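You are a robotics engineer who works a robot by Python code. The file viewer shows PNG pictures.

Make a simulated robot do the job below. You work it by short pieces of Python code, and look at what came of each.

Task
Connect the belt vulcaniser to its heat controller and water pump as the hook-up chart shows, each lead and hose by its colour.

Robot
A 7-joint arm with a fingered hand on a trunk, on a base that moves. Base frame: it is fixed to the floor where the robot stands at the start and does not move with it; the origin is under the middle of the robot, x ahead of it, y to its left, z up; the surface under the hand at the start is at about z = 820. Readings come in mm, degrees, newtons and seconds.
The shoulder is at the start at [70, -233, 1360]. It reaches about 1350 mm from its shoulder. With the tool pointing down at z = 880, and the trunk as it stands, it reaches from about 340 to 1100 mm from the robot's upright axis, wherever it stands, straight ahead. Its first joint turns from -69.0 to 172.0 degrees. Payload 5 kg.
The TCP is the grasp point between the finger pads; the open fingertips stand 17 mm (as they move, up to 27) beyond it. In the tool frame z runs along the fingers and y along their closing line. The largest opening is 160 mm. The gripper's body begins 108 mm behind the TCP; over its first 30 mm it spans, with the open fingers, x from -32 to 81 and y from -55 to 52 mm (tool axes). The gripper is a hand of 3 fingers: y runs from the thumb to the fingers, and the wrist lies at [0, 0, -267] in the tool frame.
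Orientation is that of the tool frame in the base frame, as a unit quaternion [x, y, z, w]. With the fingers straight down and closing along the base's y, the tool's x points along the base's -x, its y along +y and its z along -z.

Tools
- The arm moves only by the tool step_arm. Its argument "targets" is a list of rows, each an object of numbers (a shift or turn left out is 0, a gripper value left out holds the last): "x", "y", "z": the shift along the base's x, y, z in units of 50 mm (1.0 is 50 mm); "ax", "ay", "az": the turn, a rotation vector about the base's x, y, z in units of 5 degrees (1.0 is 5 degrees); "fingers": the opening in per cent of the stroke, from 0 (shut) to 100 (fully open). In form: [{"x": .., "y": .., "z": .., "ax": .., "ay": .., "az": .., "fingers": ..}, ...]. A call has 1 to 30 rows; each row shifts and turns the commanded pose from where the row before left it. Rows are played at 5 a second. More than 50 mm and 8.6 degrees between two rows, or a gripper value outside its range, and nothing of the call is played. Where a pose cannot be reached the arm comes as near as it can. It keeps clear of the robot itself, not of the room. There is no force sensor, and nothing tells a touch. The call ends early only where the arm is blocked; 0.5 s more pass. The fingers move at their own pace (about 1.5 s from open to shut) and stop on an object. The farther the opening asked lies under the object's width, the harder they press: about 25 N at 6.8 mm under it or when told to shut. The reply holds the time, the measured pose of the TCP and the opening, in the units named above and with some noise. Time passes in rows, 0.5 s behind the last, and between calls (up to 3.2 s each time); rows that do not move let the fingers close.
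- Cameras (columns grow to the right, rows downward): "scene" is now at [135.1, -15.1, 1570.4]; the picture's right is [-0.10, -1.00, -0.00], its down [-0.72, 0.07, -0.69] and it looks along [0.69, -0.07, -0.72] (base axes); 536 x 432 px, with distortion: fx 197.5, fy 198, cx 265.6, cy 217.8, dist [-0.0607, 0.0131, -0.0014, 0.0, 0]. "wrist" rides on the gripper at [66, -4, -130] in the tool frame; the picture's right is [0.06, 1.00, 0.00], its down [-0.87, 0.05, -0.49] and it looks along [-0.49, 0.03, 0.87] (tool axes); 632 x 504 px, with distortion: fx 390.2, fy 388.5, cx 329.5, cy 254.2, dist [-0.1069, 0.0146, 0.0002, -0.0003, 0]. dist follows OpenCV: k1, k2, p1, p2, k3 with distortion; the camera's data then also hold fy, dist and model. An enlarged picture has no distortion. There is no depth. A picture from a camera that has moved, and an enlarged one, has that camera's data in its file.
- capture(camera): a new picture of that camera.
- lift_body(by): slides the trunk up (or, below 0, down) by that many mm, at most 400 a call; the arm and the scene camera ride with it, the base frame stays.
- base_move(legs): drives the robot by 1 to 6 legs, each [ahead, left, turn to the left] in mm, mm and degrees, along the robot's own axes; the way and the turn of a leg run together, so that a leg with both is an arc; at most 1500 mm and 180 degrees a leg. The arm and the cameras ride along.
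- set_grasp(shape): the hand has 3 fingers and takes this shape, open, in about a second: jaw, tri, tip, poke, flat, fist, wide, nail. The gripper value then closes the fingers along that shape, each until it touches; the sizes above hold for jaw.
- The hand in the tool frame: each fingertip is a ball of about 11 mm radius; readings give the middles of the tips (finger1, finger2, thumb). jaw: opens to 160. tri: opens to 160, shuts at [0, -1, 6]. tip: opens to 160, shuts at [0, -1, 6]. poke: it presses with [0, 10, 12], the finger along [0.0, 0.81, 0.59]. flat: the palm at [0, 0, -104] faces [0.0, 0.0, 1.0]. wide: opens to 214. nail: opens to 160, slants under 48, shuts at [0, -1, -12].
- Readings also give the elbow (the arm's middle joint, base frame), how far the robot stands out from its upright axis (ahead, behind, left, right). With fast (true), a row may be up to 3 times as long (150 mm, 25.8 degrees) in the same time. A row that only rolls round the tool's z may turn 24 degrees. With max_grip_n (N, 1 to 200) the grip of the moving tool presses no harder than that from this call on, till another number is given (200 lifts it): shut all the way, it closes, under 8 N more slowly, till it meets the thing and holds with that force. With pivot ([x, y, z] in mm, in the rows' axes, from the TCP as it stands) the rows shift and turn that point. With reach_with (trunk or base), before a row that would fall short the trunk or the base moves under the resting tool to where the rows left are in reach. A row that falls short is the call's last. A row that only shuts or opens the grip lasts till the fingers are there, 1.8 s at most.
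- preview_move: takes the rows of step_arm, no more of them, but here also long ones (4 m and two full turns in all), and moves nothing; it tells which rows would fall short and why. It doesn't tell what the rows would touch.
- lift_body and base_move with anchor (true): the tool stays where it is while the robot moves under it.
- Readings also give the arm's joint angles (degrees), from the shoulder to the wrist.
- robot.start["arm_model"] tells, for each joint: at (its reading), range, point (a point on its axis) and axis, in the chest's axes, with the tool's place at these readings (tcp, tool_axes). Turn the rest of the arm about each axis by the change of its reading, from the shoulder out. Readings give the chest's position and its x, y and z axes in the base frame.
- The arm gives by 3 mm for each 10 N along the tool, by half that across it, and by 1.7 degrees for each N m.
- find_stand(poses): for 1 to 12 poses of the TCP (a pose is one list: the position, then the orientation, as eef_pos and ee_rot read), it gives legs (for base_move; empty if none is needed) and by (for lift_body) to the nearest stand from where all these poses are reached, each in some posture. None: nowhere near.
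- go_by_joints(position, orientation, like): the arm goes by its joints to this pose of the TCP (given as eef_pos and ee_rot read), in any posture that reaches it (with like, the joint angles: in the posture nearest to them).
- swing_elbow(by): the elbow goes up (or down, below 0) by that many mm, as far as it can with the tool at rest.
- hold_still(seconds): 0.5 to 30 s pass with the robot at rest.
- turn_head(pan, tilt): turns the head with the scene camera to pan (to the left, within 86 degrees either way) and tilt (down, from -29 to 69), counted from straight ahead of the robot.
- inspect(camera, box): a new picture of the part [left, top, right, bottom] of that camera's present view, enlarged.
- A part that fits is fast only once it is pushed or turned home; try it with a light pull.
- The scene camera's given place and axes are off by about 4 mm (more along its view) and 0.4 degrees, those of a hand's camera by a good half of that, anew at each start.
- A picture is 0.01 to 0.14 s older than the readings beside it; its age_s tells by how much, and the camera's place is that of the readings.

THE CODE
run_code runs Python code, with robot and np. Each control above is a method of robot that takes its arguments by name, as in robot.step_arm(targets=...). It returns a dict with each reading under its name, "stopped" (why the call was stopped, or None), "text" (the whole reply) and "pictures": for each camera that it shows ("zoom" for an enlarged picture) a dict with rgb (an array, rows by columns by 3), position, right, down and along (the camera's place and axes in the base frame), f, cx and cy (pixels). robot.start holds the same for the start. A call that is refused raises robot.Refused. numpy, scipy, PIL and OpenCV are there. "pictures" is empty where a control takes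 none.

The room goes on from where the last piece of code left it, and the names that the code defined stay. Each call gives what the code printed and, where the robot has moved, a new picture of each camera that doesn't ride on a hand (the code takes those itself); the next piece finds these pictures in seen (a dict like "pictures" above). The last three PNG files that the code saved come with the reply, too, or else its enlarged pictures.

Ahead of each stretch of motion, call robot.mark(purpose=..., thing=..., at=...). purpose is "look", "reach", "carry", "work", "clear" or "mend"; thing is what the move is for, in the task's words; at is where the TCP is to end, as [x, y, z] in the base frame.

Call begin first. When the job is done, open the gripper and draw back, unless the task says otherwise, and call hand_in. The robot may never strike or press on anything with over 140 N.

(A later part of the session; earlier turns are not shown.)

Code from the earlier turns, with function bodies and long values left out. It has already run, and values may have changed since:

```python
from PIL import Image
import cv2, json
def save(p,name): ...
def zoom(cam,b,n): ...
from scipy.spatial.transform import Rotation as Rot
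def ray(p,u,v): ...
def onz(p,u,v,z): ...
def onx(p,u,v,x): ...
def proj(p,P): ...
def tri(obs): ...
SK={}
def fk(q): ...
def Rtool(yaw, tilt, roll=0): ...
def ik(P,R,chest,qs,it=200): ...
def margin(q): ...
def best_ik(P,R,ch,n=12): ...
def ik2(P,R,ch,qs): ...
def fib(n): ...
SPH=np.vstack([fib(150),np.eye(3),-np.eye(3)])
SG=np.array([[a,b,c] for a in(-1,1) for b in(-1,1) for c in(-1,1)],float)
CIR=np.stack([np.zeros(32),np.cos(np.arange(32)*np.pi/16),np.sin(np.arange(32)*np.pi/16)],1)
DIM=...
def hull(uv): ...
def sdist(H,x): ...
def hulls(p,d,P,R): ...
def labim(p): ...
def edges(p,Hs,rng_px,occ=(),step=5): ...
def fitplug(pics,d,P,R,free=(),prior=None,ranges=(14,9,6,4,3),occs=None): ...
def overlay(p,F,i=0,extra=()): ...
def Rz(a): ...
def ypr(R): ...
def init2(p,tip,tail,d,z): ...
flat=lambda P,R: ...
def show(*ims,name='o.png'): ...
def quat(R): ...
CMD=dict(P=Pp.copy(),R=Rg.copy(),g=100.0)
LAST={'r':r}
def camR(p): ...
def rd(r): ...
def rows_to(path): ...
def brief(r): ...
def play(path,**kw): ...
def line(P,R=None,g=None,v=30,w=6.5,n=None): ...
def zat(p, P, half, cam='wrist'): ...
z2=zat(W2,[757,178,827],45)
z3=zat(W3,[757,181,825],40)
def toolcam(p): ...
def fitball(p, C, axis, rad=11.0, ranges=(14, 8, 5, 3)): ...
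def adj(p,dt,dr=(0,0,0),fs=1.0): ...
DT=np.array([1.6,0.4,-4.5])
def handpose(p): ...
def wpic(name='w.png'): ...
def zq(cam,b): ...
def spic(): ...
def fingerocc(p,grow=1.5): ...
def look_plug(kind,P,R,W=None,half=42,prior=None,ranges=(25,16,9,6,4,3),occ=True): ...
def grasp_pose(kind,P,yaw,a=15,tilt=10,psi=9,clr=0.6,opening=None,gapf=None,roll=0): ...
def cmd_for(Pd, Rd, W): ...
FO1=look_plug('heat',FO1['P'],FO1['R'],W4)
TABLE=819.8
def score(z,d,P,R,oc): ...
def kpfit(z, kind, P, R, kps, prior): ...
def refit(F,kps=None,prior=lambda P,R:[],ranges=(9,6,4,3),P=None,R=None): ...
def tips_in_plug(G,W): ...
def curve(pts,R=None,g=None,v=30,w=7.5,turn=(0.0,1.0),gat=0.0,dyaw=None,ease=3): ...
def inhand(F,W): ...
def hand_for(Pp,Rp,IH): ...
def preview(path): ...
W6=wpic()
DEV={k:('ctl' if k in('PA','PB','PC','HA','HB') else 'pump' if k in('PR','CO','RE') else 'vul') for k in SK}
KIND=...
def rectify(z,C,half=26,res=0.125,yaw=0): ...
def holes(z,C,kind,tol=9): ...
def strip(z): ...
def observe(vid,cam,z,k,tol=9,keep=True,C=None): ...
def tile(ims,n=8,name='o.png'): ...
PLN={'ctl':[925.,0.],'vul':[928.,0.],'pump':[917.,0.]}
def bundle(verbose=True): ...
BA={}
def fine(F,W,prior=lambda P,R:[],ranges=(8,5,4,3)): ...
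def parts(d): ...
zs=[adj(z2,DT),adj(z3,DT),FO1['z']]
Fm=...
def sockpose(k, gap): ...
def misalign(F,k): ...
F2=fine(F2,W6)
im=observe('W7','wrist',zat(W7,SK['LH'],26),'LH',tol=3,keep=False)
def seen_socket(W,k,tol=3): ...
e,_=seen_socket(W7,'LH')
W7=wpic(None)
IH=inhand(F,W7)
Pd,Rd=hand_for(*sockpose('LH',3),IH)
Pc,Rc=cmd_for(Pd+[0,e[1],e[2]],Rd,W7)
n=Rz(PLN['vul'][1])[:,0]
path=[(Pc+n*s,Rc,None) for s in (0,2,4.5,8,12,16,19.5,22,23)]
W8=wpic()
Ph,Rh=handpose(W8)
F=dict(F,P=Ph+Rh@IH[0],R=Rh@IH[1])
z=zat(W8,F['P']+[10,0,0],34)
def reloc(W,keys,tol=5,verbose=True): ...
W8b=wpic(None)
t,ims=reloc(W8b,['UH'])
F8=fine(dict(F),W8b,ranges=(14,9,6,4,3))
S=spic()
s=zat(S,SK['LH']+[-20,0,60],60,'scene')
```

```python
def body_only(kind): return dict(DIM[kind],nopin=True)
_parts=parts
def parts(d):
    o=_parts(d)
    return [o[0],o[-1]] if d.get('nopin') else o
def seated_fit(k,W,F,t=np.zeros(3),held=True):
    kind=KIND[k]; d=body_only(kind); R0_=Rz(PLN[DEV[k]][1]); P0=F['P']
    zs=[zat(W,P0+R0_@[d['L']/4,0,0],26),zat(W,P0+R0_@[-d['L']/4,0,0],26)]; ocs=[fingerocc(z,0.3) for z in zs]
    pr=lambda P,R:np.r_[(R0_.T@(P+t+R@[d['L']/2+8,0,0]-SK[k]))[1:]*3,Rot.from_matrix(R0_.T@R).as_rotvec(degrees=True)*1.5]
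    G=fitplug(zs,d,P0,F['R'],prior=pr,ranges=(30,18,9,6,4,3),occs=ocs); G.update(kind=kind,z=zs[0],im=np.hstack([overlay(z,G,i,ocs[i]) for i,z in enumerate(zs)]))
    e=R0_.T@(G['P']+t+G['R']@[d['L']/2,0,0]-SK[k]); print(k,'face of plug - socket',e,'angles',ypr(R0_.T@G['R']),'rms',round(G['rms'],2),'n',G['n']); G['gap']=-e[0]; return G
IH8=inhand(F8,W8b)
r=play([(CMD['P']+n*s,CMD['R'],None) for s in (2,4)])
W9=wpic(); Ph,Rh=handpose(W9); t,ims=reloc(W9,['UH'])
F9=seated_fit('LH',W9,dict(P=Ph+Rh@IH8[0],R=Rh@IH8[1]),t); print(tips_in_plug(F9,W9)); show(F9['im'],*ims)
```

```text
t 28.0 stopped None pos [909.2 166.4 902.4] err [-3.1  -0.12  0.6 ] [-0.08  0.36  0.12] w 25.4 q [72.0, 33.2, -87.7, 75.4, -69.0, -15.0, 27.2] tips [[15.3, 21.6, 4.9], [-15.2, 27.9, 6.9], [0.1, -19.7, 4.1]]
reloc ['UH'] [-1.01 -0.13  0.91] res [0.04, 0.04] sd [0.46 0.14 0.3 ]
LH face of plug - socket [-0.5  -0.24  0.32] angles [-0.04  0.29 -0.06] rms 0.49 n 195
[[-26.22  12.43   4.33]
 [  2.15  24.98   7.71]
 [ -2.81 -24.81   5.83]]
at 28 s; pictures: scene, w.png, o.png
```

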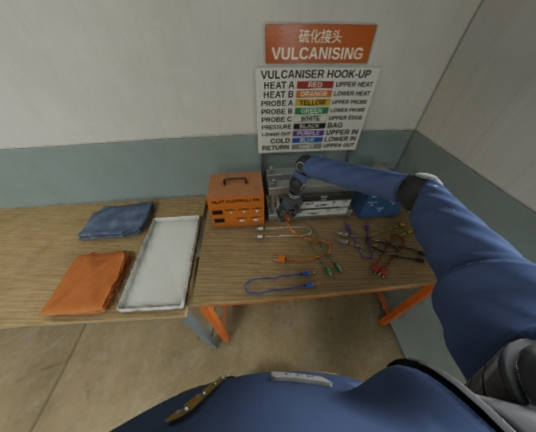

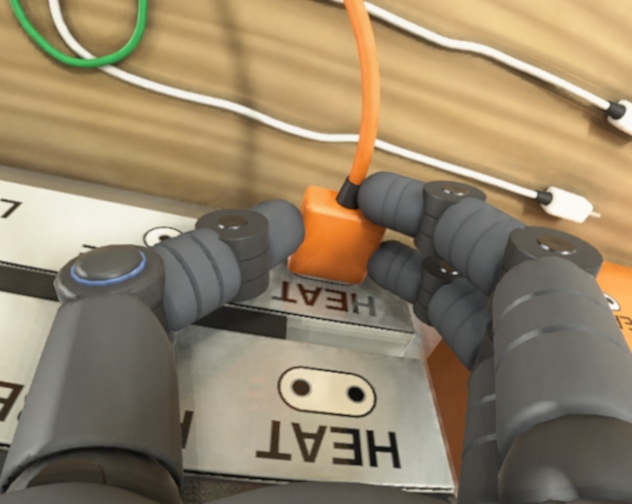

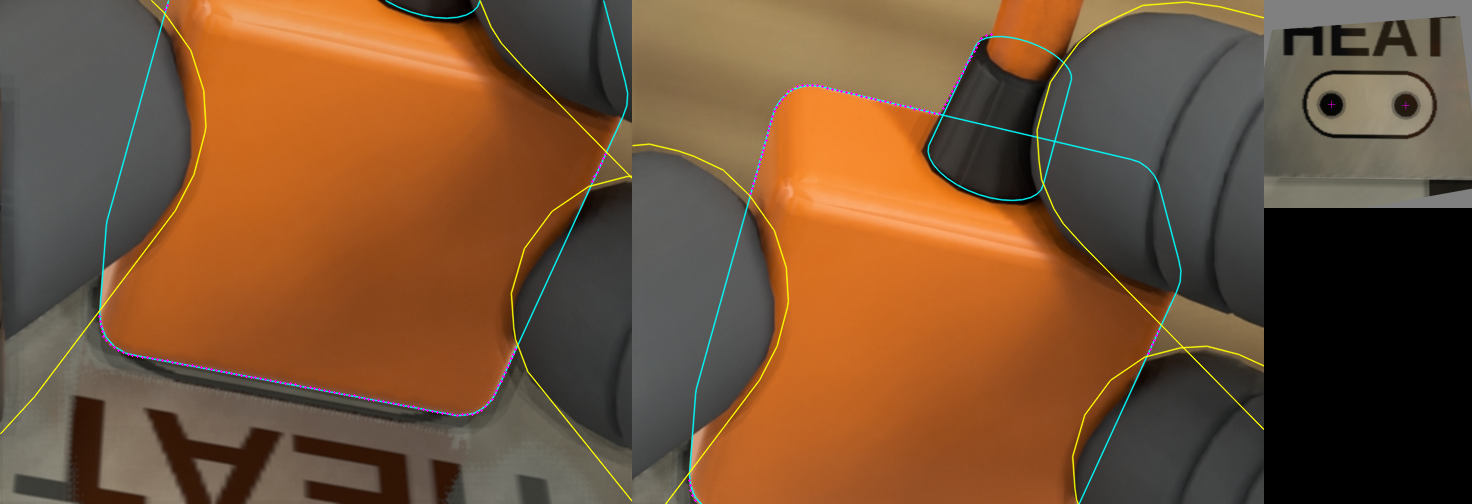

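```python
IH9=inhand(F9,W9)
def check(k,keys,IHx,name=None):
    W=wpic(name); Ph,Rh=handpose(W); t,ims=reloc(W,keys)
    G=seated_fit(k,W,dict(P=Ph+Rh@IHx[0],R=Rh@IHx[1]),t); G['W']=W; G['t']=t
    print('hand - cmd',Rz(PLN[DEV[k]][1]).T@(Ph+t-CMD['P']),'tips',tips_in_plug(G,W).round(1).tolist()); return G
r=play([(CMD['P']+n*s,CMD['R'],None) for s in (2,)])
Ga=check('LH',['UH'],IH9)
robot.mark(purpose='work',thing='light pull on the orange plug in LOWER HEAT',at=(CMD['P']-n*7).tolist())
r=play([(CMD['P']-n*s,CMD['R'],None) for s in (3.5,7)])
Gb=check('LH',['UH'],IH9,'w.png'); show(Ga['im'][:,:632],Gb['im'][:,:632])
```

```text
t 28.6 stopped None pos [909.  166.  901.1] err [-5.3  -0.47 -0.7 ] [0.14 0.38 0.26] w 25.4 q [72.0, 33.1, -87.7, 75.1, -69.0, -14.9, 27.0] tips [[15.3, 21.6, 4.9], [-15.2, 27.9, 6.9], [0.1, -19.7, 4.1]]
reloc ['UH'] [-1.95 -0.87  0.68] res [0.04, 0.05] sd [0.46 0.14 0.3 ]
LH face of plug - socket [ 0.28 -0.05  0.18] angles [0.14 0.08 0.07] rms 0.48 n 194
hand - cmd [-5.55  0.15 -1.01] tips [[-26.1, 12.4, 4.4], [2.3, 24.9, 7.6], [-2.7, -24.8, 5.8]]
t 29.2 stopped None pos [908.5 166.1 901.2] err [ 1.2  -0.52 -0.6 ] [ 0.08  0.15 -0.1 ] w 25.4 q [72.0, 33.5, -87.5, 76.0, -68.9, -15.4, 27.5] tips [[15.3, 21.6, 4.9], [-15.2, 27.9, 6.9], [0.1, -19.7, 4.1]]
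reloc ['UH'] [-0.57  0.35 -0.31] res [0.04, 0.04] sd [0.46 0.14 0.3 ]
LH face of plug - socket [-0.02 -0.24  0.41] angles [0.27 0.24 0.07] rms 0.47 n 194
hand - cmd [ 0.79  0.06 -0.71] tips [[-26.3, 12.7, 4.2], [2.1, 25.1, 7.6], [-3.1, -24.7, 5.8]]
at 29 s; pictures: scene, w.png, o.png
```

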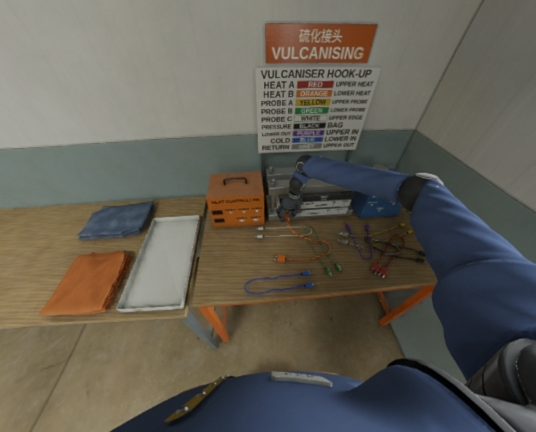

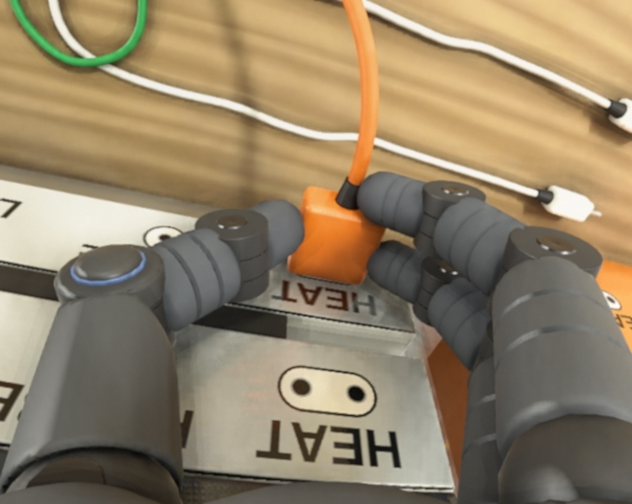

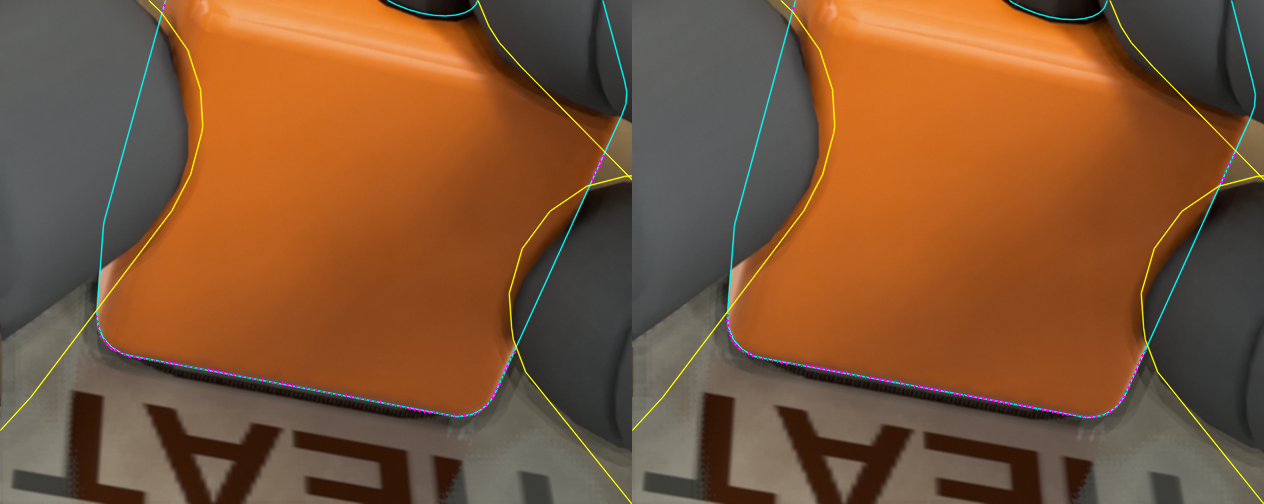

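```python
def topview(x0=440,x1=960,y0=-640,y1=560,res=0.8,name='top.png',nx=2,ny=4):
    S=spic(); xs=np.arange(x1,x0,-res); ys=np.arange(y1,y0,-res); out=np.zeros((len(xs),len(ys),3),np.uint8); best=np.full(out.shape[:2],-1e9)
    Y,X=np.meshgrid(ys,xs); G=np.stack([X,Y,np.full_like(X,825.)],-1).reshape(-1,3)
    for i in range(nx):
        for j in range(ny):
            c=np.array([[x0+(x1-x0)*(i+a)/nx,y0+(y1-y0)*(j+b)/ny,825] for a in(0,1) for b in(0,1)]); uv=proj(S,c); lo=uv.min(0)-4; hi=uv.max(0)+4
            z=zq('scene',[max(lo[0],0),max(lo[1],0),min(hi[0],535),min(hi[1],431)]); m=proj(z,G).reshape(len(xs),len(ys),2).astype(np.float32)
            im=cv2.remap(z['rgb'],m[...,0],m[...,1],cv2.INTER_LINEAR); sc=np.minimum(np.minimum(m[...,0],535-m[...,0]),np.minimum(m[...,1],433-m[...,1]))
            k=sc>best; out[k]=im[k]; best[k]=sc[k]
    out=np.clip(out.astype(float)*1.35,0,255).astype(np.uint8)
    for x in range(int(np.ceil(x0/100))*100,int(x1),100):
        v=int((x1-x)/res); cv2.line(out,(0,v),(12,v),(255,255,255),1); cv2.putText(out,str(x),(14,v+4),0,.4,(255,255,255),1)
        for y in range(int(np.ceil(y0/100))*100,int(y1),100): cv2.drawMarker(out,(int((y1-y)/res),v),(255,255,255),cv2.MARKER_CROSS,5,1)
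    for y in range(int(np.ceil(y0/100))*100,int(y1),100): cv2.putText(out,str(y),(int((y1-y)/res)-14,len(xs)-5),0,.4,(255,255,255),1)
    TV.update(x1=x1,y1=y1,res=res); Image.fromarray(out).save(name); return out
TV={}
def tv(u,v): return np.array([TV['x1']-v*TV['res'],TV['y1']-u*TV['res']])
_=topview()
```

```text
at 29 s; pictures: top.png
```

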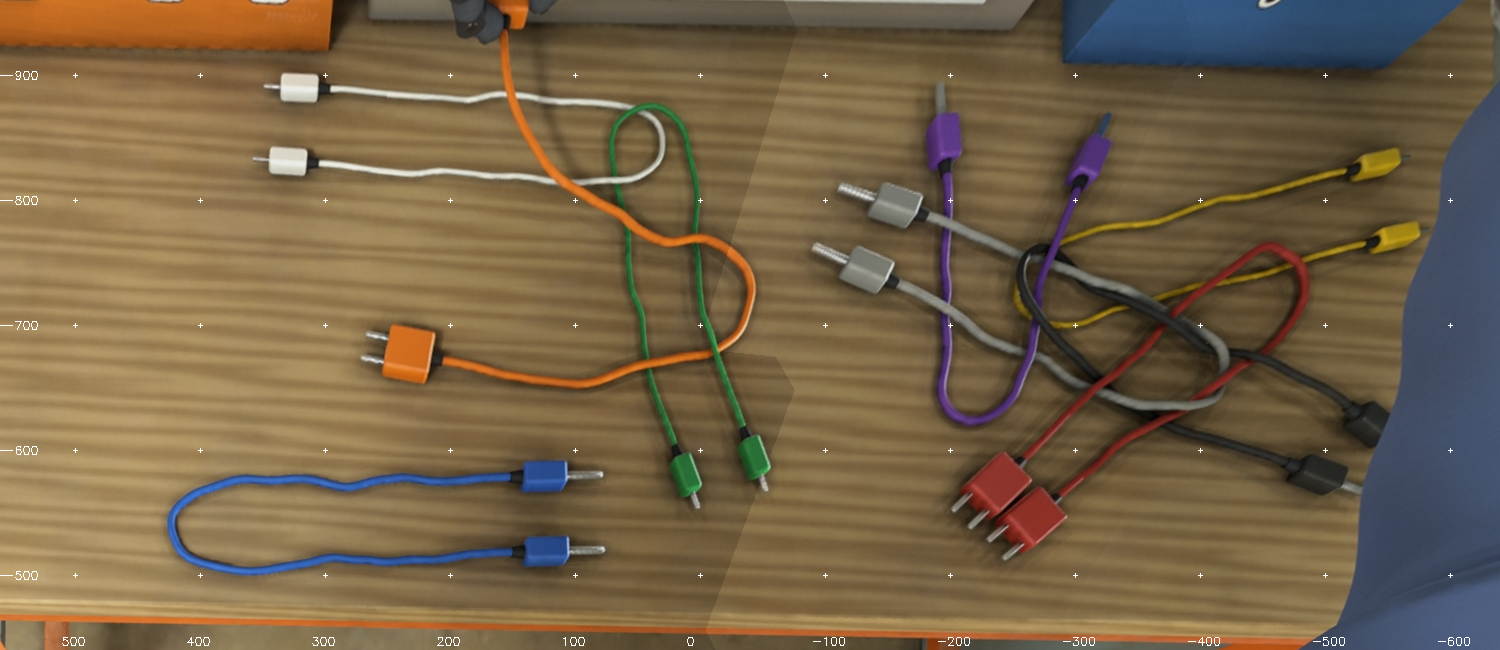

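```python
def adjs(p):
    g=BA['g'][0]; q=dict(p); Rc=camR(p); q['position']=np.array(p['position'])+Rc@g[:3]; Rc=Rc@Rot.from_rotvec(g[3:],degrees=True).as_matrix(); q['right'],q['down'],q['along']=Rc.T; return q
import inspect as _i
def addview(vid,W,keys,tol=5):
    return [observe(vid,'wrist',zat(W,SK[k],26),k,tol=tol) for k in keys]
def scene_plug(kind,xy,yaw,ranges=(12,8,5,3),z=None):
    S=spic(); P=np.r_[xy,TABLE+DIM[kind]['H']/2 if z is None else z]; zz=adjs(zat(S,P,40,'scene')); best=None
    for dx in(-4,0,4):
        for dy in(-4,0,4):
            for da in(-6,0,6):
                sc=score(zz,DIM[kind],P+[dx,dy,0],Rz(yaw+da),[])
                if best is None or sc>best[0]: best=(sc,P+[dx,dy,0],Rz(yaw+da))
    F=fitplug([zz],DIM[kind],best[1],best[2],prior=lambda P_,R_:np.r_[flat(P_,R_),(P_[2]-P[2])*5],ranges=(4,3,2)); 
    u,v=proj(zz,F['P'])[0]; im=overlay(zz,dict(d=F['d'],P=F['P'],R=F['R'])); u=int(np.clip(u,80,456)); v=int(np.clip(v,60,374))
    F['im']=cv2.resize(im[v-60:v+60,u-80:u+80],None,fx=3,fy=3,interpolation=cv2.INTER_CUBIC); F['kind']=kind
    print('scene',kind,F['P'],ypr(F['R'])[0].round(1),'rms',round(F['rms'],2)); return F
GP={'heat':dict(a=15,tilt=10,psi=11),'hose':dict(a=17,tilt=10,psi=14),'probe':dict(a=19,tilt=7,psi=16,clr=0.0)}
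OPEN={'heat':42,'hose':28,'probe':25}
def gpose(F,**kw):
    k=F['kind']; a=dict(GP[k]); a.update(kw); return grasp_pose(k,F['P'],ypr(F['R'])[0],**a)
def iktest(P,R,q=None):
    q=np.radians(LAST['r']['joint angles']) if q is None else np.radians(q)
    q,e,el=ik2(np.array(P,float),R,np.array(LAST['r']['chest position']),q); print('ik',np.degrees(q).round(0),round(e,1),'elbow',el.round(0)); return q
addview('W10',Gb['W'],['UH'])
FG2=scene_plug('probe',[597,-45],-168); show(FG2['im'])
Pg,Rg=gpose(FG2); print(Pg); iktest(Pg,Rg,[70,55,-100,105,-60,10,-140])
robot.mark(purpose='clear',thing='orange plug in LOWER HEAT',at=(CMD['P']+[-35,0,50]).tolist())
r=play([(CMD['P']+n*0.8,CMD['R'],None),(CMD['P']+n*0.8,CMD['R'],OPEN['heat']/1.6)])
path=curve([CMD['P']+[-8,0,28],CMD['P']+[-70,-15,60],[650,-25,915],Pg+[0,0,26]],Rg,g=OPEN['probe']/1.6,gat=0.3,turn=(0.14,0.92),dyaw=195,w=8.2)
print(len(path)); preview(path)
```

```text
W10 UH [(np.float64(2.93), 122), (np.float64(2.99), 114)]; scene probe [604.67 -41.48 826.8 ] -159.1 rms 0.29
[617.77 -34.41 837.98]
ik [  84.   52. -122.  102.  -62.  -10. -168.] 0.0 elbow [ 439. -280. 1443.]
t 30.4 stopped None pos [908.4 167.3 901.3] err [ 0.3   0.69 -0.5 ] [ 0.11 -0.07 -0.22] w 43.6 q [71.9, 33.5, -87.5, 76.1, -68.8, -15.5, 27.8] tips [[14.8, 33.8, 6.2], [-14.8, 31.9, 6.4], [0.3, -32.5, 5.2]]
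31
every row is in reach
fingertips at the last pose, as now bent (base frame): [[652.0, -52.0, 862.0], [628.0, -69.0, 867.0], [601.0, -8.0, 866.0]]
at 30 s; pictures: scene, o.png
```

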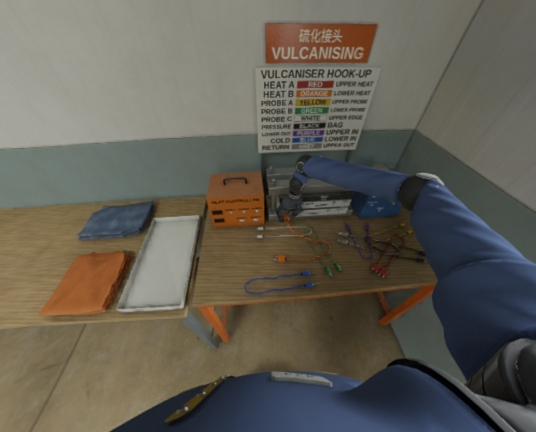

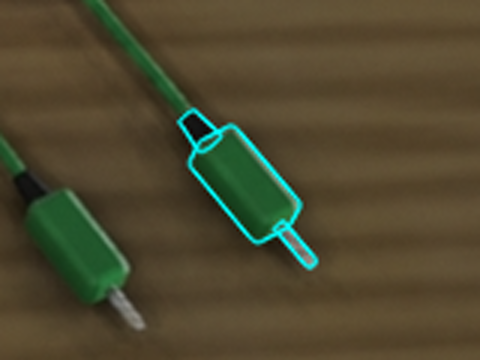

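```python
path=curve([CMD['P']+[-8,0,28],CMD['P']+[-70,-15,60],[650,-25,915],Pg+[0,0,26]],Rg,g=OPEN['probe']/1.6,gat=0.3,turn=(0.10,0.95),dyaw=205,w=8.4,ease=2.5); print(len(path)); preview(path)
robot.mark(purpose='reach',thing='green lead, first plug',at=Pg.tolist())
r=play(path)
W=wpic(); print(handpose(W)[0]-CMD['P'])
FG2=look_plug('probe',FG2['P'],FG2['R'],W,half=36); 
Fm=fitplug([FG2['z']],DIM['probe'],FG2['P'],FG2['R'],free=('L','W','H','r','Lp','rp','rc','rc2','Lc'),prior=lambda P,R:np.r_[flat(P,R),(P[2]-826.8)*10],ranges=(6,4,3),occs=[fingerocc(FG2['z'])]); print(Fm['P'],ypr(Fm['R']),Fm['rms'],{k:round(float(v),2) for k,v in Fm['d'].items()})
show(FG2['im'],overlay(FG2['z'],Fm))
```

```text
29
every row is in reach
fingertips at the last pose, as now bent (base frame): [[649.0, -53.0, 856.0], [624.0, -70.0, 860.0], [597.0, -9.0, 859.0]]
t 36.7 stopped None pos [616.7 -36.1 863. ] err [-1.07 -1.69 -0.98] [-0.17  0.19 -0.37] w 24.2 q [84.0, 53.9, -117.8, 104.5, -66.2, -10.0, -166.8] tips [[14.9, 22.5, 7.0], [-14.7, 22.3, 6.3], [0.0, -24.1, 5.2]]
[-0.05 -2.1  -2.1 ]
probe P [604.22 -42.32 823.19] ypr [-158.63    0.99   -0.68] rms 0.81 n 181
[605.91 -41.12 826.8 ] [-158.7     0.12    0.09] 0.40995713071347195 {'L': 29.91, 'W': 14.1, 'H': 13.94, 'r': 3.32, 'Lp': 13.01, 'rp': 1.29, 'sp': 0.0, 'Lc': 8.99, 'rc': 4.39, 'rc2': 3.04}
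at 37 s; pictures: scene, w.png, o.png
```

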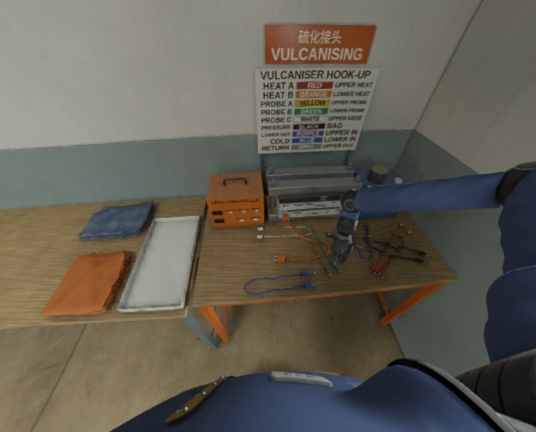

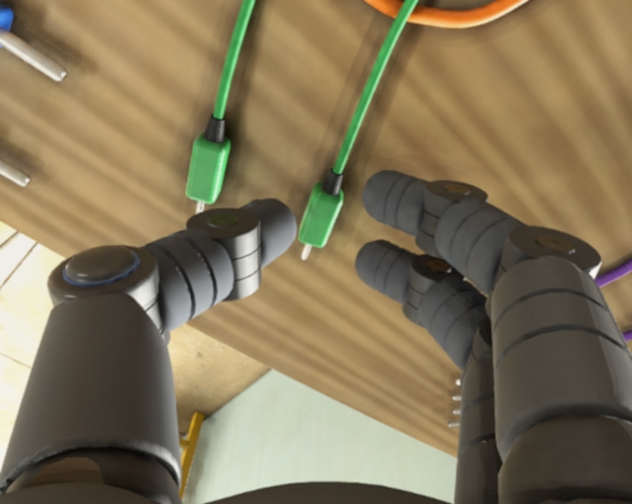

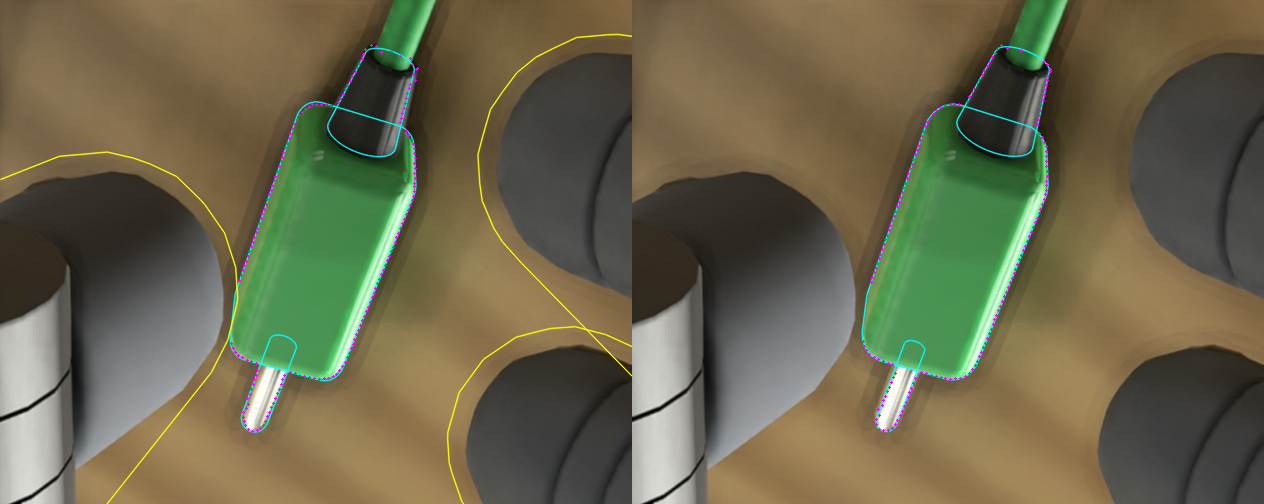

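```python
DIM['probe'].update(r=3.3,Lp=13.5,rp=1.6,Lc=9.2,rc=4.4,rc2=3.05); DIM['hose'].update(r=3.3)
def descend(F,W,**kw):
    # heights relative to the plug as this picture sees it
    global TABLE
    T0=TABLE; TABLE=kw.pop('table',F['P'][2]-DIM[F['kind']]['H']/2); Pg,Rg=gpose(F,**kw); TABLE=T0
    Pc,Rc=cmd_for(Pg,Rg,W); print('descend by',Pc-CMD['P'])
    d=Pc-CMD['P']; P0=CMD['P'].copy()
    path=[(P0+d*[min(1,s*2),min(1,s*2),s],Rc,None) for s in (.25,.6,.88,1)]+[(Pc,Rc,0)]
    return play(path)
def held_fit(F,W,P=None,R=None,wide=True):
    kind=F['kind']; d=DIM[kind]; P=F['P'] if P is None else P; R=F['R'] if R is None else R
    z=zat(W,P+R@[4,0,0],40); oc=fingerocc(z,0.3); c=[]
    for dy in np.arange(-5,5.1,1.):
        for dx in np.arange(-4,4.1,2.):
            for da in np.arange(-12,8.1,2.):
                P_=P+R@[dx,dy,0]; R_=Rz(da)@R; c.append((score(z,d,P_,R_,oc),P_,R_))
    c.sort(key=lambda t:-t[0]); best=None
    pr=lambda P_,R_:np.r_[(P_-P)*.3,Rot.from_matrix(R_@R.T).as_rotvec(degrees=True)*.2]
    for sc,P_,R_ in c[:4]:
        G=fitplug([z],d,P_,R_,prior=pr,ranges=(10,6,4,3),occs=[oc]); s=score(z,d,G['P'],G['R'],oc)
        if best is None or s>best[0]: best=(s,G)
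    G=best[1]; G.update(kind=kind,z=z,im=overlay(z,G,0,oc))
    print('held',G['P'],ypr(G['R']),'rms',round(G['rms'],2),'score',round(best[0],1),'tips',tips_in_plug(G,W).round(1).tolist()); return G
FG2=look_plug('probe',Fm['P'],Fm['R'],W,half=30,prior=lambda P,R:flat(P,R),ranges=(8,5,4,3))
r=descend(FG2,W)
r=robot.hold_still(seconds=0.5); LAST['r']=r; brief(r)
W=wpic(); G=held_fit(FG2,W); show(G['im'])
```

```text
probe P [605.89 -41.1  826.77] ypr [-158.77    0.83   -0.38] rms 0.61 n 208
descend by [  1.23   2.55 -23.93]
t 39.0 stopped None pos [619.6 -31.3 841.7] err [0.6  0.56 1.65] [ 0.26 -0.11 -0.15] w 5.2 q [82.1, 53.1, -117.9, 103.0, -63.9, -11.0, -168.6] tips [[15.6, 9.2, 7.4], [-15.5, 13.7, 6.7], [0.0, -18.5, 4.9]]
t 39.6 stopped None pos [619.6 -31.3 841.3] err [0.6  0.56 1.25] [ 0.23 -0.   -0.16] w 3.9 q [82.1, 53.1, -118.0, 102.9, -64.0, -10.9, -168.6] tips [[15.0, 4.0, 5.0], [-14.4, 12.5, 7.6], [-0.2, -14.4, 2.3]]
held [606.04 -36.84 833.04] [-145.72    1.02  -22.67] rms 0.82 score 9.8 tips [[-29.6, 6.0, 2.9], [-0.7, 14.9, 8.0], [-13.9, -12.0, 0.6]]
at 40 s; pictures: scene, w.png, o.png
```

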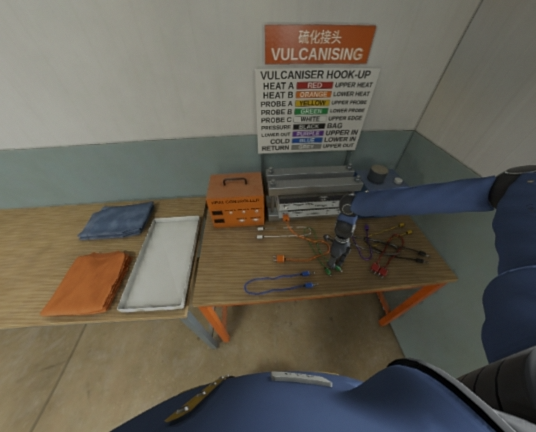

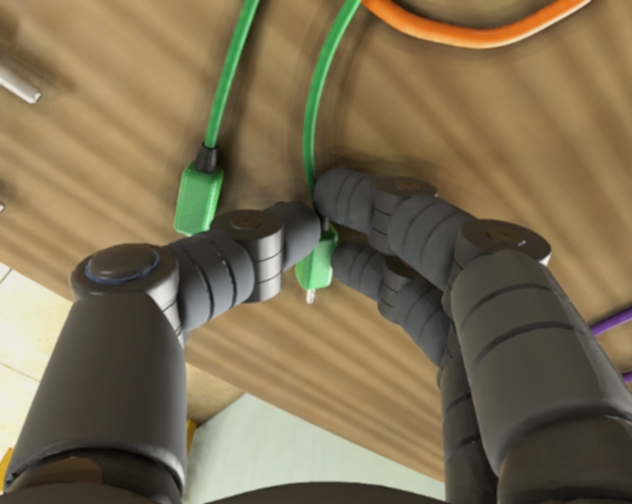

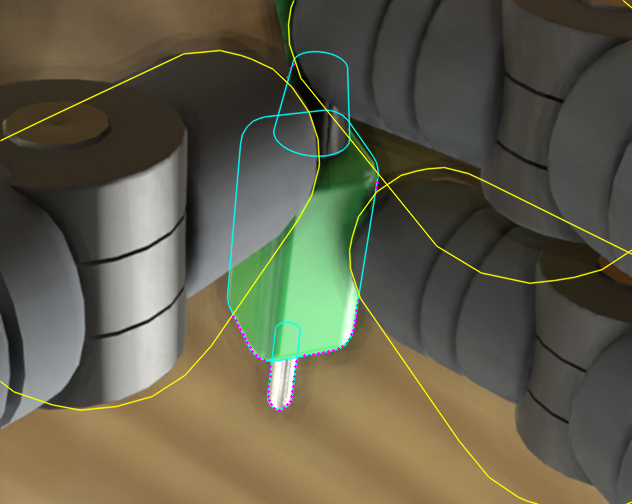

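```python
r=robot.hold_still(seconds=0.5); LAST['r']=r; brief(r)
W=wpic(None); z=zat(W,G['P'],24); S=spic(); s=adjs(zat(S,G['P'],30,'scene'))
show(z['rgb'],cv2.resize(s['rgb'][117:317,143:393],None,fx=2.5,fy=2.5,interpolation=cv2.INTER_CUBIC))
```

```text
t 44.2 stopped None pos [619.6 -31.2 841.9] err [0.6  0.66 1.85] [ 0.23 -0.   -0.16] w 2.0 q [82.2, 53.1, -118.0, 102.9, -64.0, -10.9, -168.6] tips [[14.8, 5.1, 5.8], [-14.5, 12.1, 6.7], [0.4, -14.7, 3.9]]
at 45 s; pictures: scene, o.png
```

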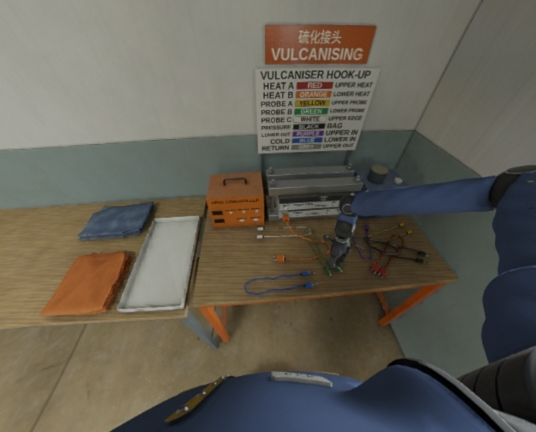

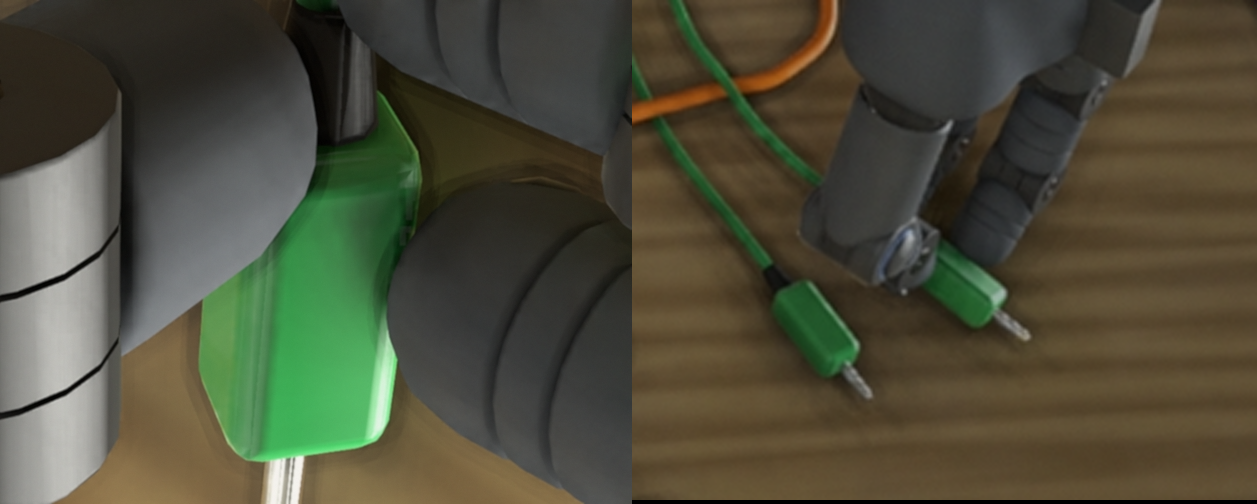

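```python
z1=zat(W,G['P']+G['R']@[8,0,0],24); oc=[fingerocc(z1,0.3),fingerocc(z,0.3)]
for zz in (827,830,833):
    o,d=ray(W,*proj(W,G['P'])[0]); P=o+d*(zz-o[2])/d[2]
    H=fitplug([z1,z],DIM['probe'],P,G['R'],prior=lambda P_,R_:[(P_[2]-zz)*10],ranges=(14,8,5,4,3),occs=oc); print(zz,H['P'],ypr(H['R']),round(H['rms'],2),tips_in_plug(H,W).round(1).tolist(), 'tip in scene',proj(s,H['P']+H['R']@[28.5,0,0]))
H=fitplug([z1,z],DIM['probe'],H['P'],H['R'],ranges=(8,5,4,3),occs=oc); print(H['P'],ypr(H['R']),round(H['rms'],2),tips_in_plug(H,W).round(1).tolist()); H.update(kind='probe',z=z)
print('seen tip in scene',143+(1029-632)/2.5,117+338/2.5)
print(tri([(s,143+(1029-632)/2.5,117+338/2.5),(z1,*proj(z1,H['P']+H['R']@[28.5,0,0])[0])]),handpose(W)[0]-CMD['P'])
show(overlay(z1,H,0),overlay(z,H,1))
```

```text
827 [600.53 -40.18 827.1 ] [-145.35   -4.55  -19.44] 0.96 [[-33.6, 4.5, 11.6], [-4.7, 12.4, 14.6], [-18.3, -14.3, 7.5]] tip in scene [[301.71 252.68]]
830 [602.19 -38.78 830.02] [-144.9    -0.8   -19.46] 0.91 [[-31.9, 6.7, 6.9], [-3.0, 13.7, 11.6], [-17.0, -12.6, 3.7]] tip in scene [[299.95 250.35]]
833 [603.93 -37.34 832.96] [-144.14    1.83  -21.13] 0.99 [[-29.6, 8.5, 3.2], [-0.7, 14.6, 9.2], [-15.1, -11.0, 0.0]] tip in scene [[298.31 247.4 ]]
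[602.32 -38.67 830.23] [-144.87   -0.6   -19.62] 0.91 [[-31.8, 6.8, 6.6], [-2.9, 13.8, 11.4], [-16.9, -12.5, 3.4]]
seen tip in scene 301.8 252.2
(array([577.69, -56.38, 828.93]), [0.4, 0.4]) [ 0.06 -0.03  1.27]
at 49 s; pictures: o.png
```

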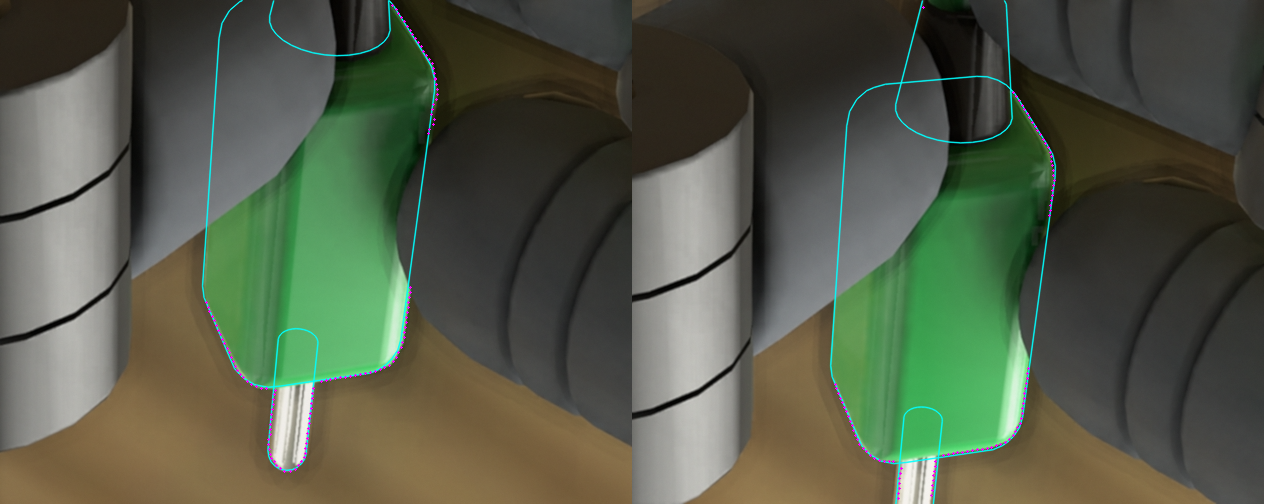

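```python
GP['probe']=dict(a=10.5,tilt=4,psi=6,clr=0.0)
robot.mark(purpose='mend',thing='green lead, first plug: grip anew',at=CMD['P'].tolist())
r=play([(CMD['P']+[0,0,2],CMD['R'],25/1.6),(CMD['P']+[0,0,3],CMD['R'],None),(CMD['P']+[0,0,3],CMD['R'],None)])
W=wpic(); print(handpose(W)[0]-CMD['P'])
G=held_fit(H,W,P=np.array([602,-39,827.]),R=Rz(-147)); G=refit(G,prior=flat); show(G['im']); print(tips_in_plug(G,W))
```

```text
t 49.8 stopped None pos [619.  -33.1 842.5] err [-0.   -1.24 -0.55] [ 0.23 -0.   -0.16] w 24.6 q [82.2, 53.2, -117.9, 103.1, -64.0, -10.9, -168.6] tips [[15.3, 23.2, 6.4], [-15.1, 23.4, 5.8], [0.1, -23.7, 4.7]]
[ 0.66 -0.13 -0.66]
held [600.64 -37.73 829.38] [-149.08    2.4    -0.14] rms 0.5 score 9.3 tips [[-36.4, 26.2, 3.3], [-6.7, 29.8, 8.7], [-16.5, -18.7, 7.7]]
probe P [600.2  -38.05 828.58] ypr [-149.2     0.8    -0.39] rms 0.63 n 153 score 9.16
[[-36.94  26.07   5.28]
 [ -7.09  29.73   9.79]
 [-16.77 -18.81   8.87]]
at 50 s; pictures: scene, w.png, o.png
```

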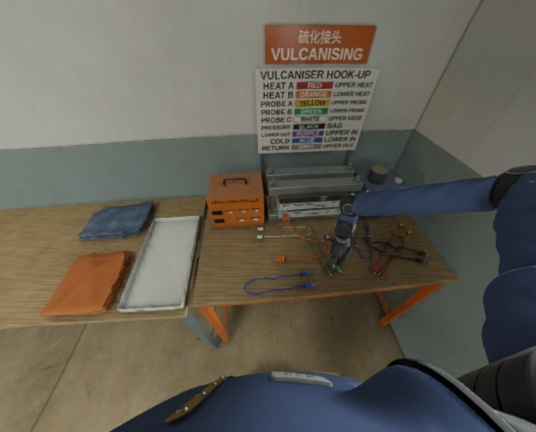

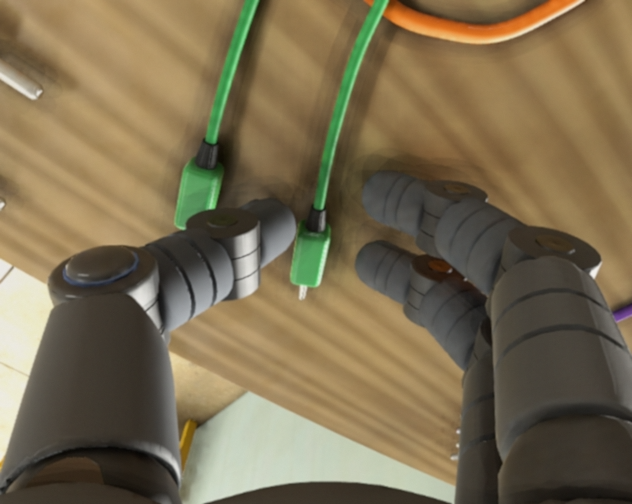

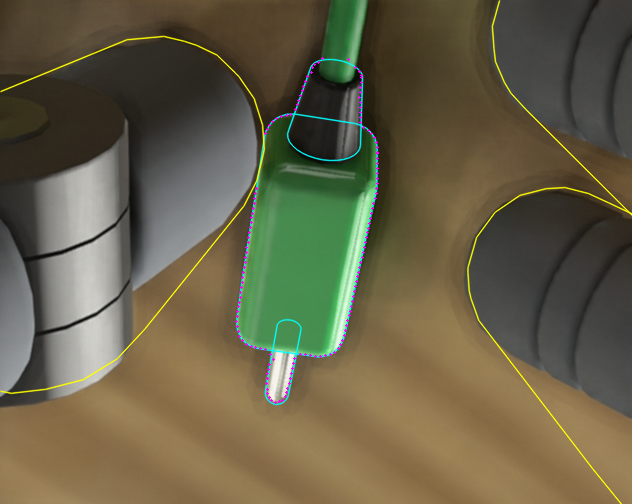

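```python
G=refit(G,prior=lambda P,R:np.r_[flat(P,R),(P[2]-827.3)*5])
T0=TABLE; TABLE=820.2; Pg,Rg=gpose(G); TABLE=T0
Pc,Rc=cmd_for(Pg,Rg,W); d=Pc-CMD['P']; print(d,G['R'].T@d); P0=CMD['P'].copy(); dl=G['R']@((G['R'].T@d)*[0,1,0]); dl[2]=0
Rm=line(Pc,Rc,n=3)
path=[(P0+dl*.8,Rm[0][1],None),(P0+dl+(d-dl)*[.6,.6,0],Rm[1][1],None),(P0+d*[1,1,.6],Rc,None),(Pc,Rc,None),(Pc,Rc,0),(Pc,Rc,None),(Pc,Rc,None)]
r=play(path,max_grip_n=14)
W=wpic(); print(handpose(W)[0]-CMD['P']); G=held_fit(G,W); show(G['im'])
```

```text
probe P [599.72 -38.4  827.75] ypr [-149.3     0.2    -0.65] rms 0.68 n 150 score 9.05
[-12.36  -1.34  -4.76] [11.33 -5.1  -4.78]
t 52.6 stopped None pos [606.5 -32.6 839.5] err [-0.14  0.6   1.21] [ 0.11 -0.19 -0.16] w 7.4 q [81.4, 55.6, -117.7, 105.7, -61.5, -13.4, -168.6] tips [[15.0, 15.0, 6.3], [-15.1, 14.9, 6.5], [-0.4, -12.6, 3.6]]
[1.24 0.12 0.86]
held [600.9  -39.35 829.59] [-151.86    0.7    -7.27] rms 0.44 score 9.0 tips [[-25.8, 10.1, 3.3], [3.9, 14.2, 6.1], [-6.6, -15.2, 4.0]]
at 53 s; pictures: scene, w.png, o.png
```

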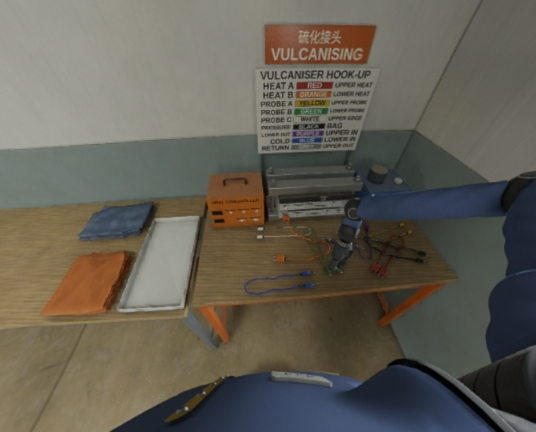

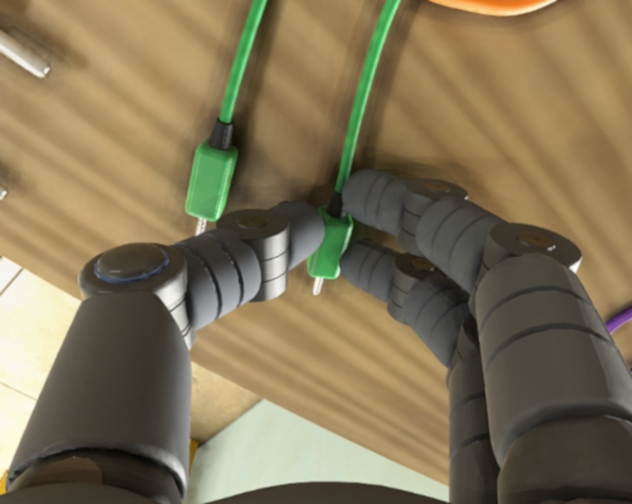

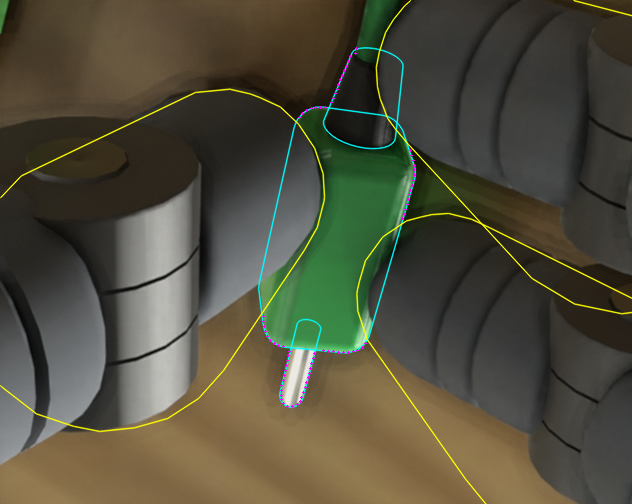

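```python
W=wpic(None); r=LAST['r']
P1=onz(W,212,183,827); F1=look_plug('probe',P1,Rz(-160),W,half=26,prior=flat); F1=refit(F1,prior=flat); 
G=held_fit(G,W); G2=fine(G,W); print(tips_in_plug(G2,W))
S=spic(); s=adjs(zat(S,(G['P']+F1['P'])/2,30,'scene'))
for FF in (F1,G2):
    A=fitplug([s],DIM['probe'],FF['P'],FF['R'],prior=lambda P,R:np.r_[Rot.from_matrix(R@FF['R'].T).as_rotvec(degrees=True)*5,(P[2]-FF['P'][2])*10],ranges=(6,4,3,2),occs=[fingerocc(W) and []])
    print('scene sees',A['P']-FF['P'],'tip px',proj(s,FF['P']+FF['R']@[28.5,0,0]))
im=s['rgb'].copy()
for FF in (F1,G2): im=overlay(dict(s,rgb=im),dict(d=DIM['probe'],P=FF['P'],R=FF['R']))
show(F1['im'],cv2.resize(im[137:297,168:368],None,fx=3,fy=3,interpolation=cv2.INTER_CUBIC))
```

```text
probe P [592.72  13.38 828.26] ypr [-160.14   -0.24   -0.34] rms 0.5 n 230
probe P [592.72  13.38 828.26] ypr [-160.14   -0.24   -0.34] rms 0.5 n 230 score 8.45
held [600.91 -39.34 829.57] [-151.87    0.61   -7.11] rms 0.42 score 9.1 tips [[-25.8, 10.1, 3.3], [3.9, 14.2, 6.1], [-6.6, -15.2, 4.0]]
fine probe P [600.67 -39.54 829.13] ypr [-151.94    0.33   -7.25] rms 0.58 n 154
[[-26.07   9.92   3.87]
 [  3.62  14.1    6.5 ]
 [ -6.89 -15.33   4.48]]
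scene sees [-3.11  0.27  0.  ] tip px [[260.01 260.84]]
scene sees [-3.44 -0.35  0.  ] tip px [[322.03 243.54]]
at 53 s; pictures: o.png
```

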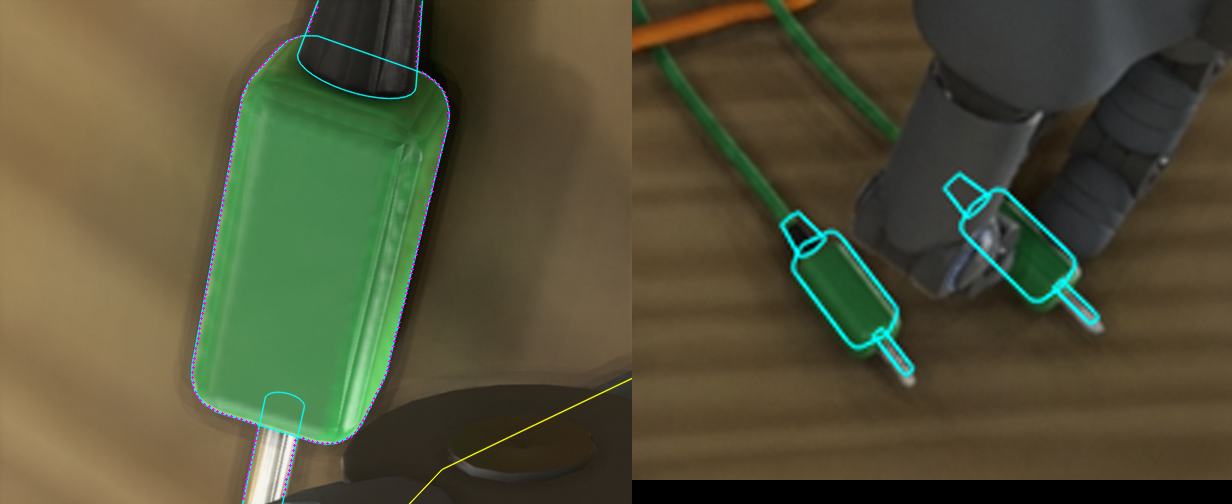

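```python
SAG=np.array([0,0,-0.5])
def cmd_direct(Pd,Rd): return Pd-SAG,Rd
def carry(k,IH,via,gap=12,dyaw=None,turn=(0.1,0.9),v=24,pitch=0,go=True,**kw):
    Pp,Rp=sockpose(k,gap)
    if KIND[k]!='heat':   # a round pin: keep the roll that the plug has in the hand
        Rn=CMD['R']@IH[1]; Rp=Rp@Rot.from_euler('x',ypr(Rn)[2],degrees=True).as_matrix()
    Pd,Rd=hand_for(Pp,Rp,IH); Pc,Rc=cmd_direct(Pd,Rd); print('hand ypr',ypr(Rc@Rtool(0,0).T),Pc)
    path=curve(list(via)+[Pc+[-25,0,3],Pc],Rc,turn=turn,dyaw=dyaw,v=v,w=8.0,**kw); print('rows',len(path)); preview(path)
    if go: return play(path)
    return path
def align(k,G,IH,keys=None,wide=False):
    W=wpic(); Ph,Rh=handpose(W); P,R=Ph+Rh@IH[0],Rh@IH[1]
    t,ims=reloc(W,keys or [k])
    if wide: F=held_fit(G,W,P,R)
    else: F=dict(G,P=P,R=R)
    F=fine(F,W,ranges=(12,8,5,4,3)); IH2=inhand(F,W); print('shift in hand',IH2[0]-IH[0],Rot.from_matrix(IH2[1]@IH[1].T).as_rotvec(degrees=True),'tips',tips_in_plug(F,W).round(1).tolist())
    F['e']=misalign(dict(F,P=F['P']+t),k); F.update(W=W,t=t,IH=IH2); print('hand-cmd',Ph+t-CMD['P']); show(F['im'],np.vstack(ims[:2])); return F
IH=inhand(G2,W)
robot.mark(purpose='carry',thing='green lead to LOWER PROBE',at=[905,102,900])
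r=carry('LP',IH,[CMD['P']+[2,0,28],[720,10,915]],dyaw=-205,turn=(0.06,0.9),ease=2.5)
A=align('LP',G2,IH,['LP','UP'])
```

```text
hand ypr [ 7.53 -4.34  0.2 ] [882.46 101.01 900.55]
rows 31
every row is in reach
fingertips at the last pose, as now bent (base frame): [[859.0, 114.0, 895.0], [888.0, 119.0, 896.0], [877.0, 88.0, 898.0]]
t 60.0 stopped None pos [881.6 100.6 901. ] err [-0.86 -0.41  0.45] [ 0.09  0.09 -0.3 ] w 7.5 q [74.2, 36.3, -91.2, 76.0, -72.5, -12.0, 30.5] tips [[15.0, 15.0, 6.3], [-15.1, 14.9, 6.5], [-0.4, -12.6, 3.6]]
reloc ['LP', 'UP'] [-0.39 -0.07  0.73] res [0.06, 0.06] sd [0.23 0.05 0.19]
fine probe P [892.75 103.36 888.27] ypr [-1.2  -2.11 -9.24] rms 0.75 n 161
shift in hand [-1.18  0.1   1.74] [ 2.33 -1.92 -0.41] tips [[-27.1, 9.2, 6.9], [2.7, 13.3, 8.5], [-7.9, -16.1, 5.8]]
LP tip - socket (along, left, up) [-11.64   0.19  -0.04] angles [ 0.03 -2.11 -9.24]
hand-cmd [-0.88 -0.06  0.09]
at 61 s; pictures: scene, w.png, o.png
```

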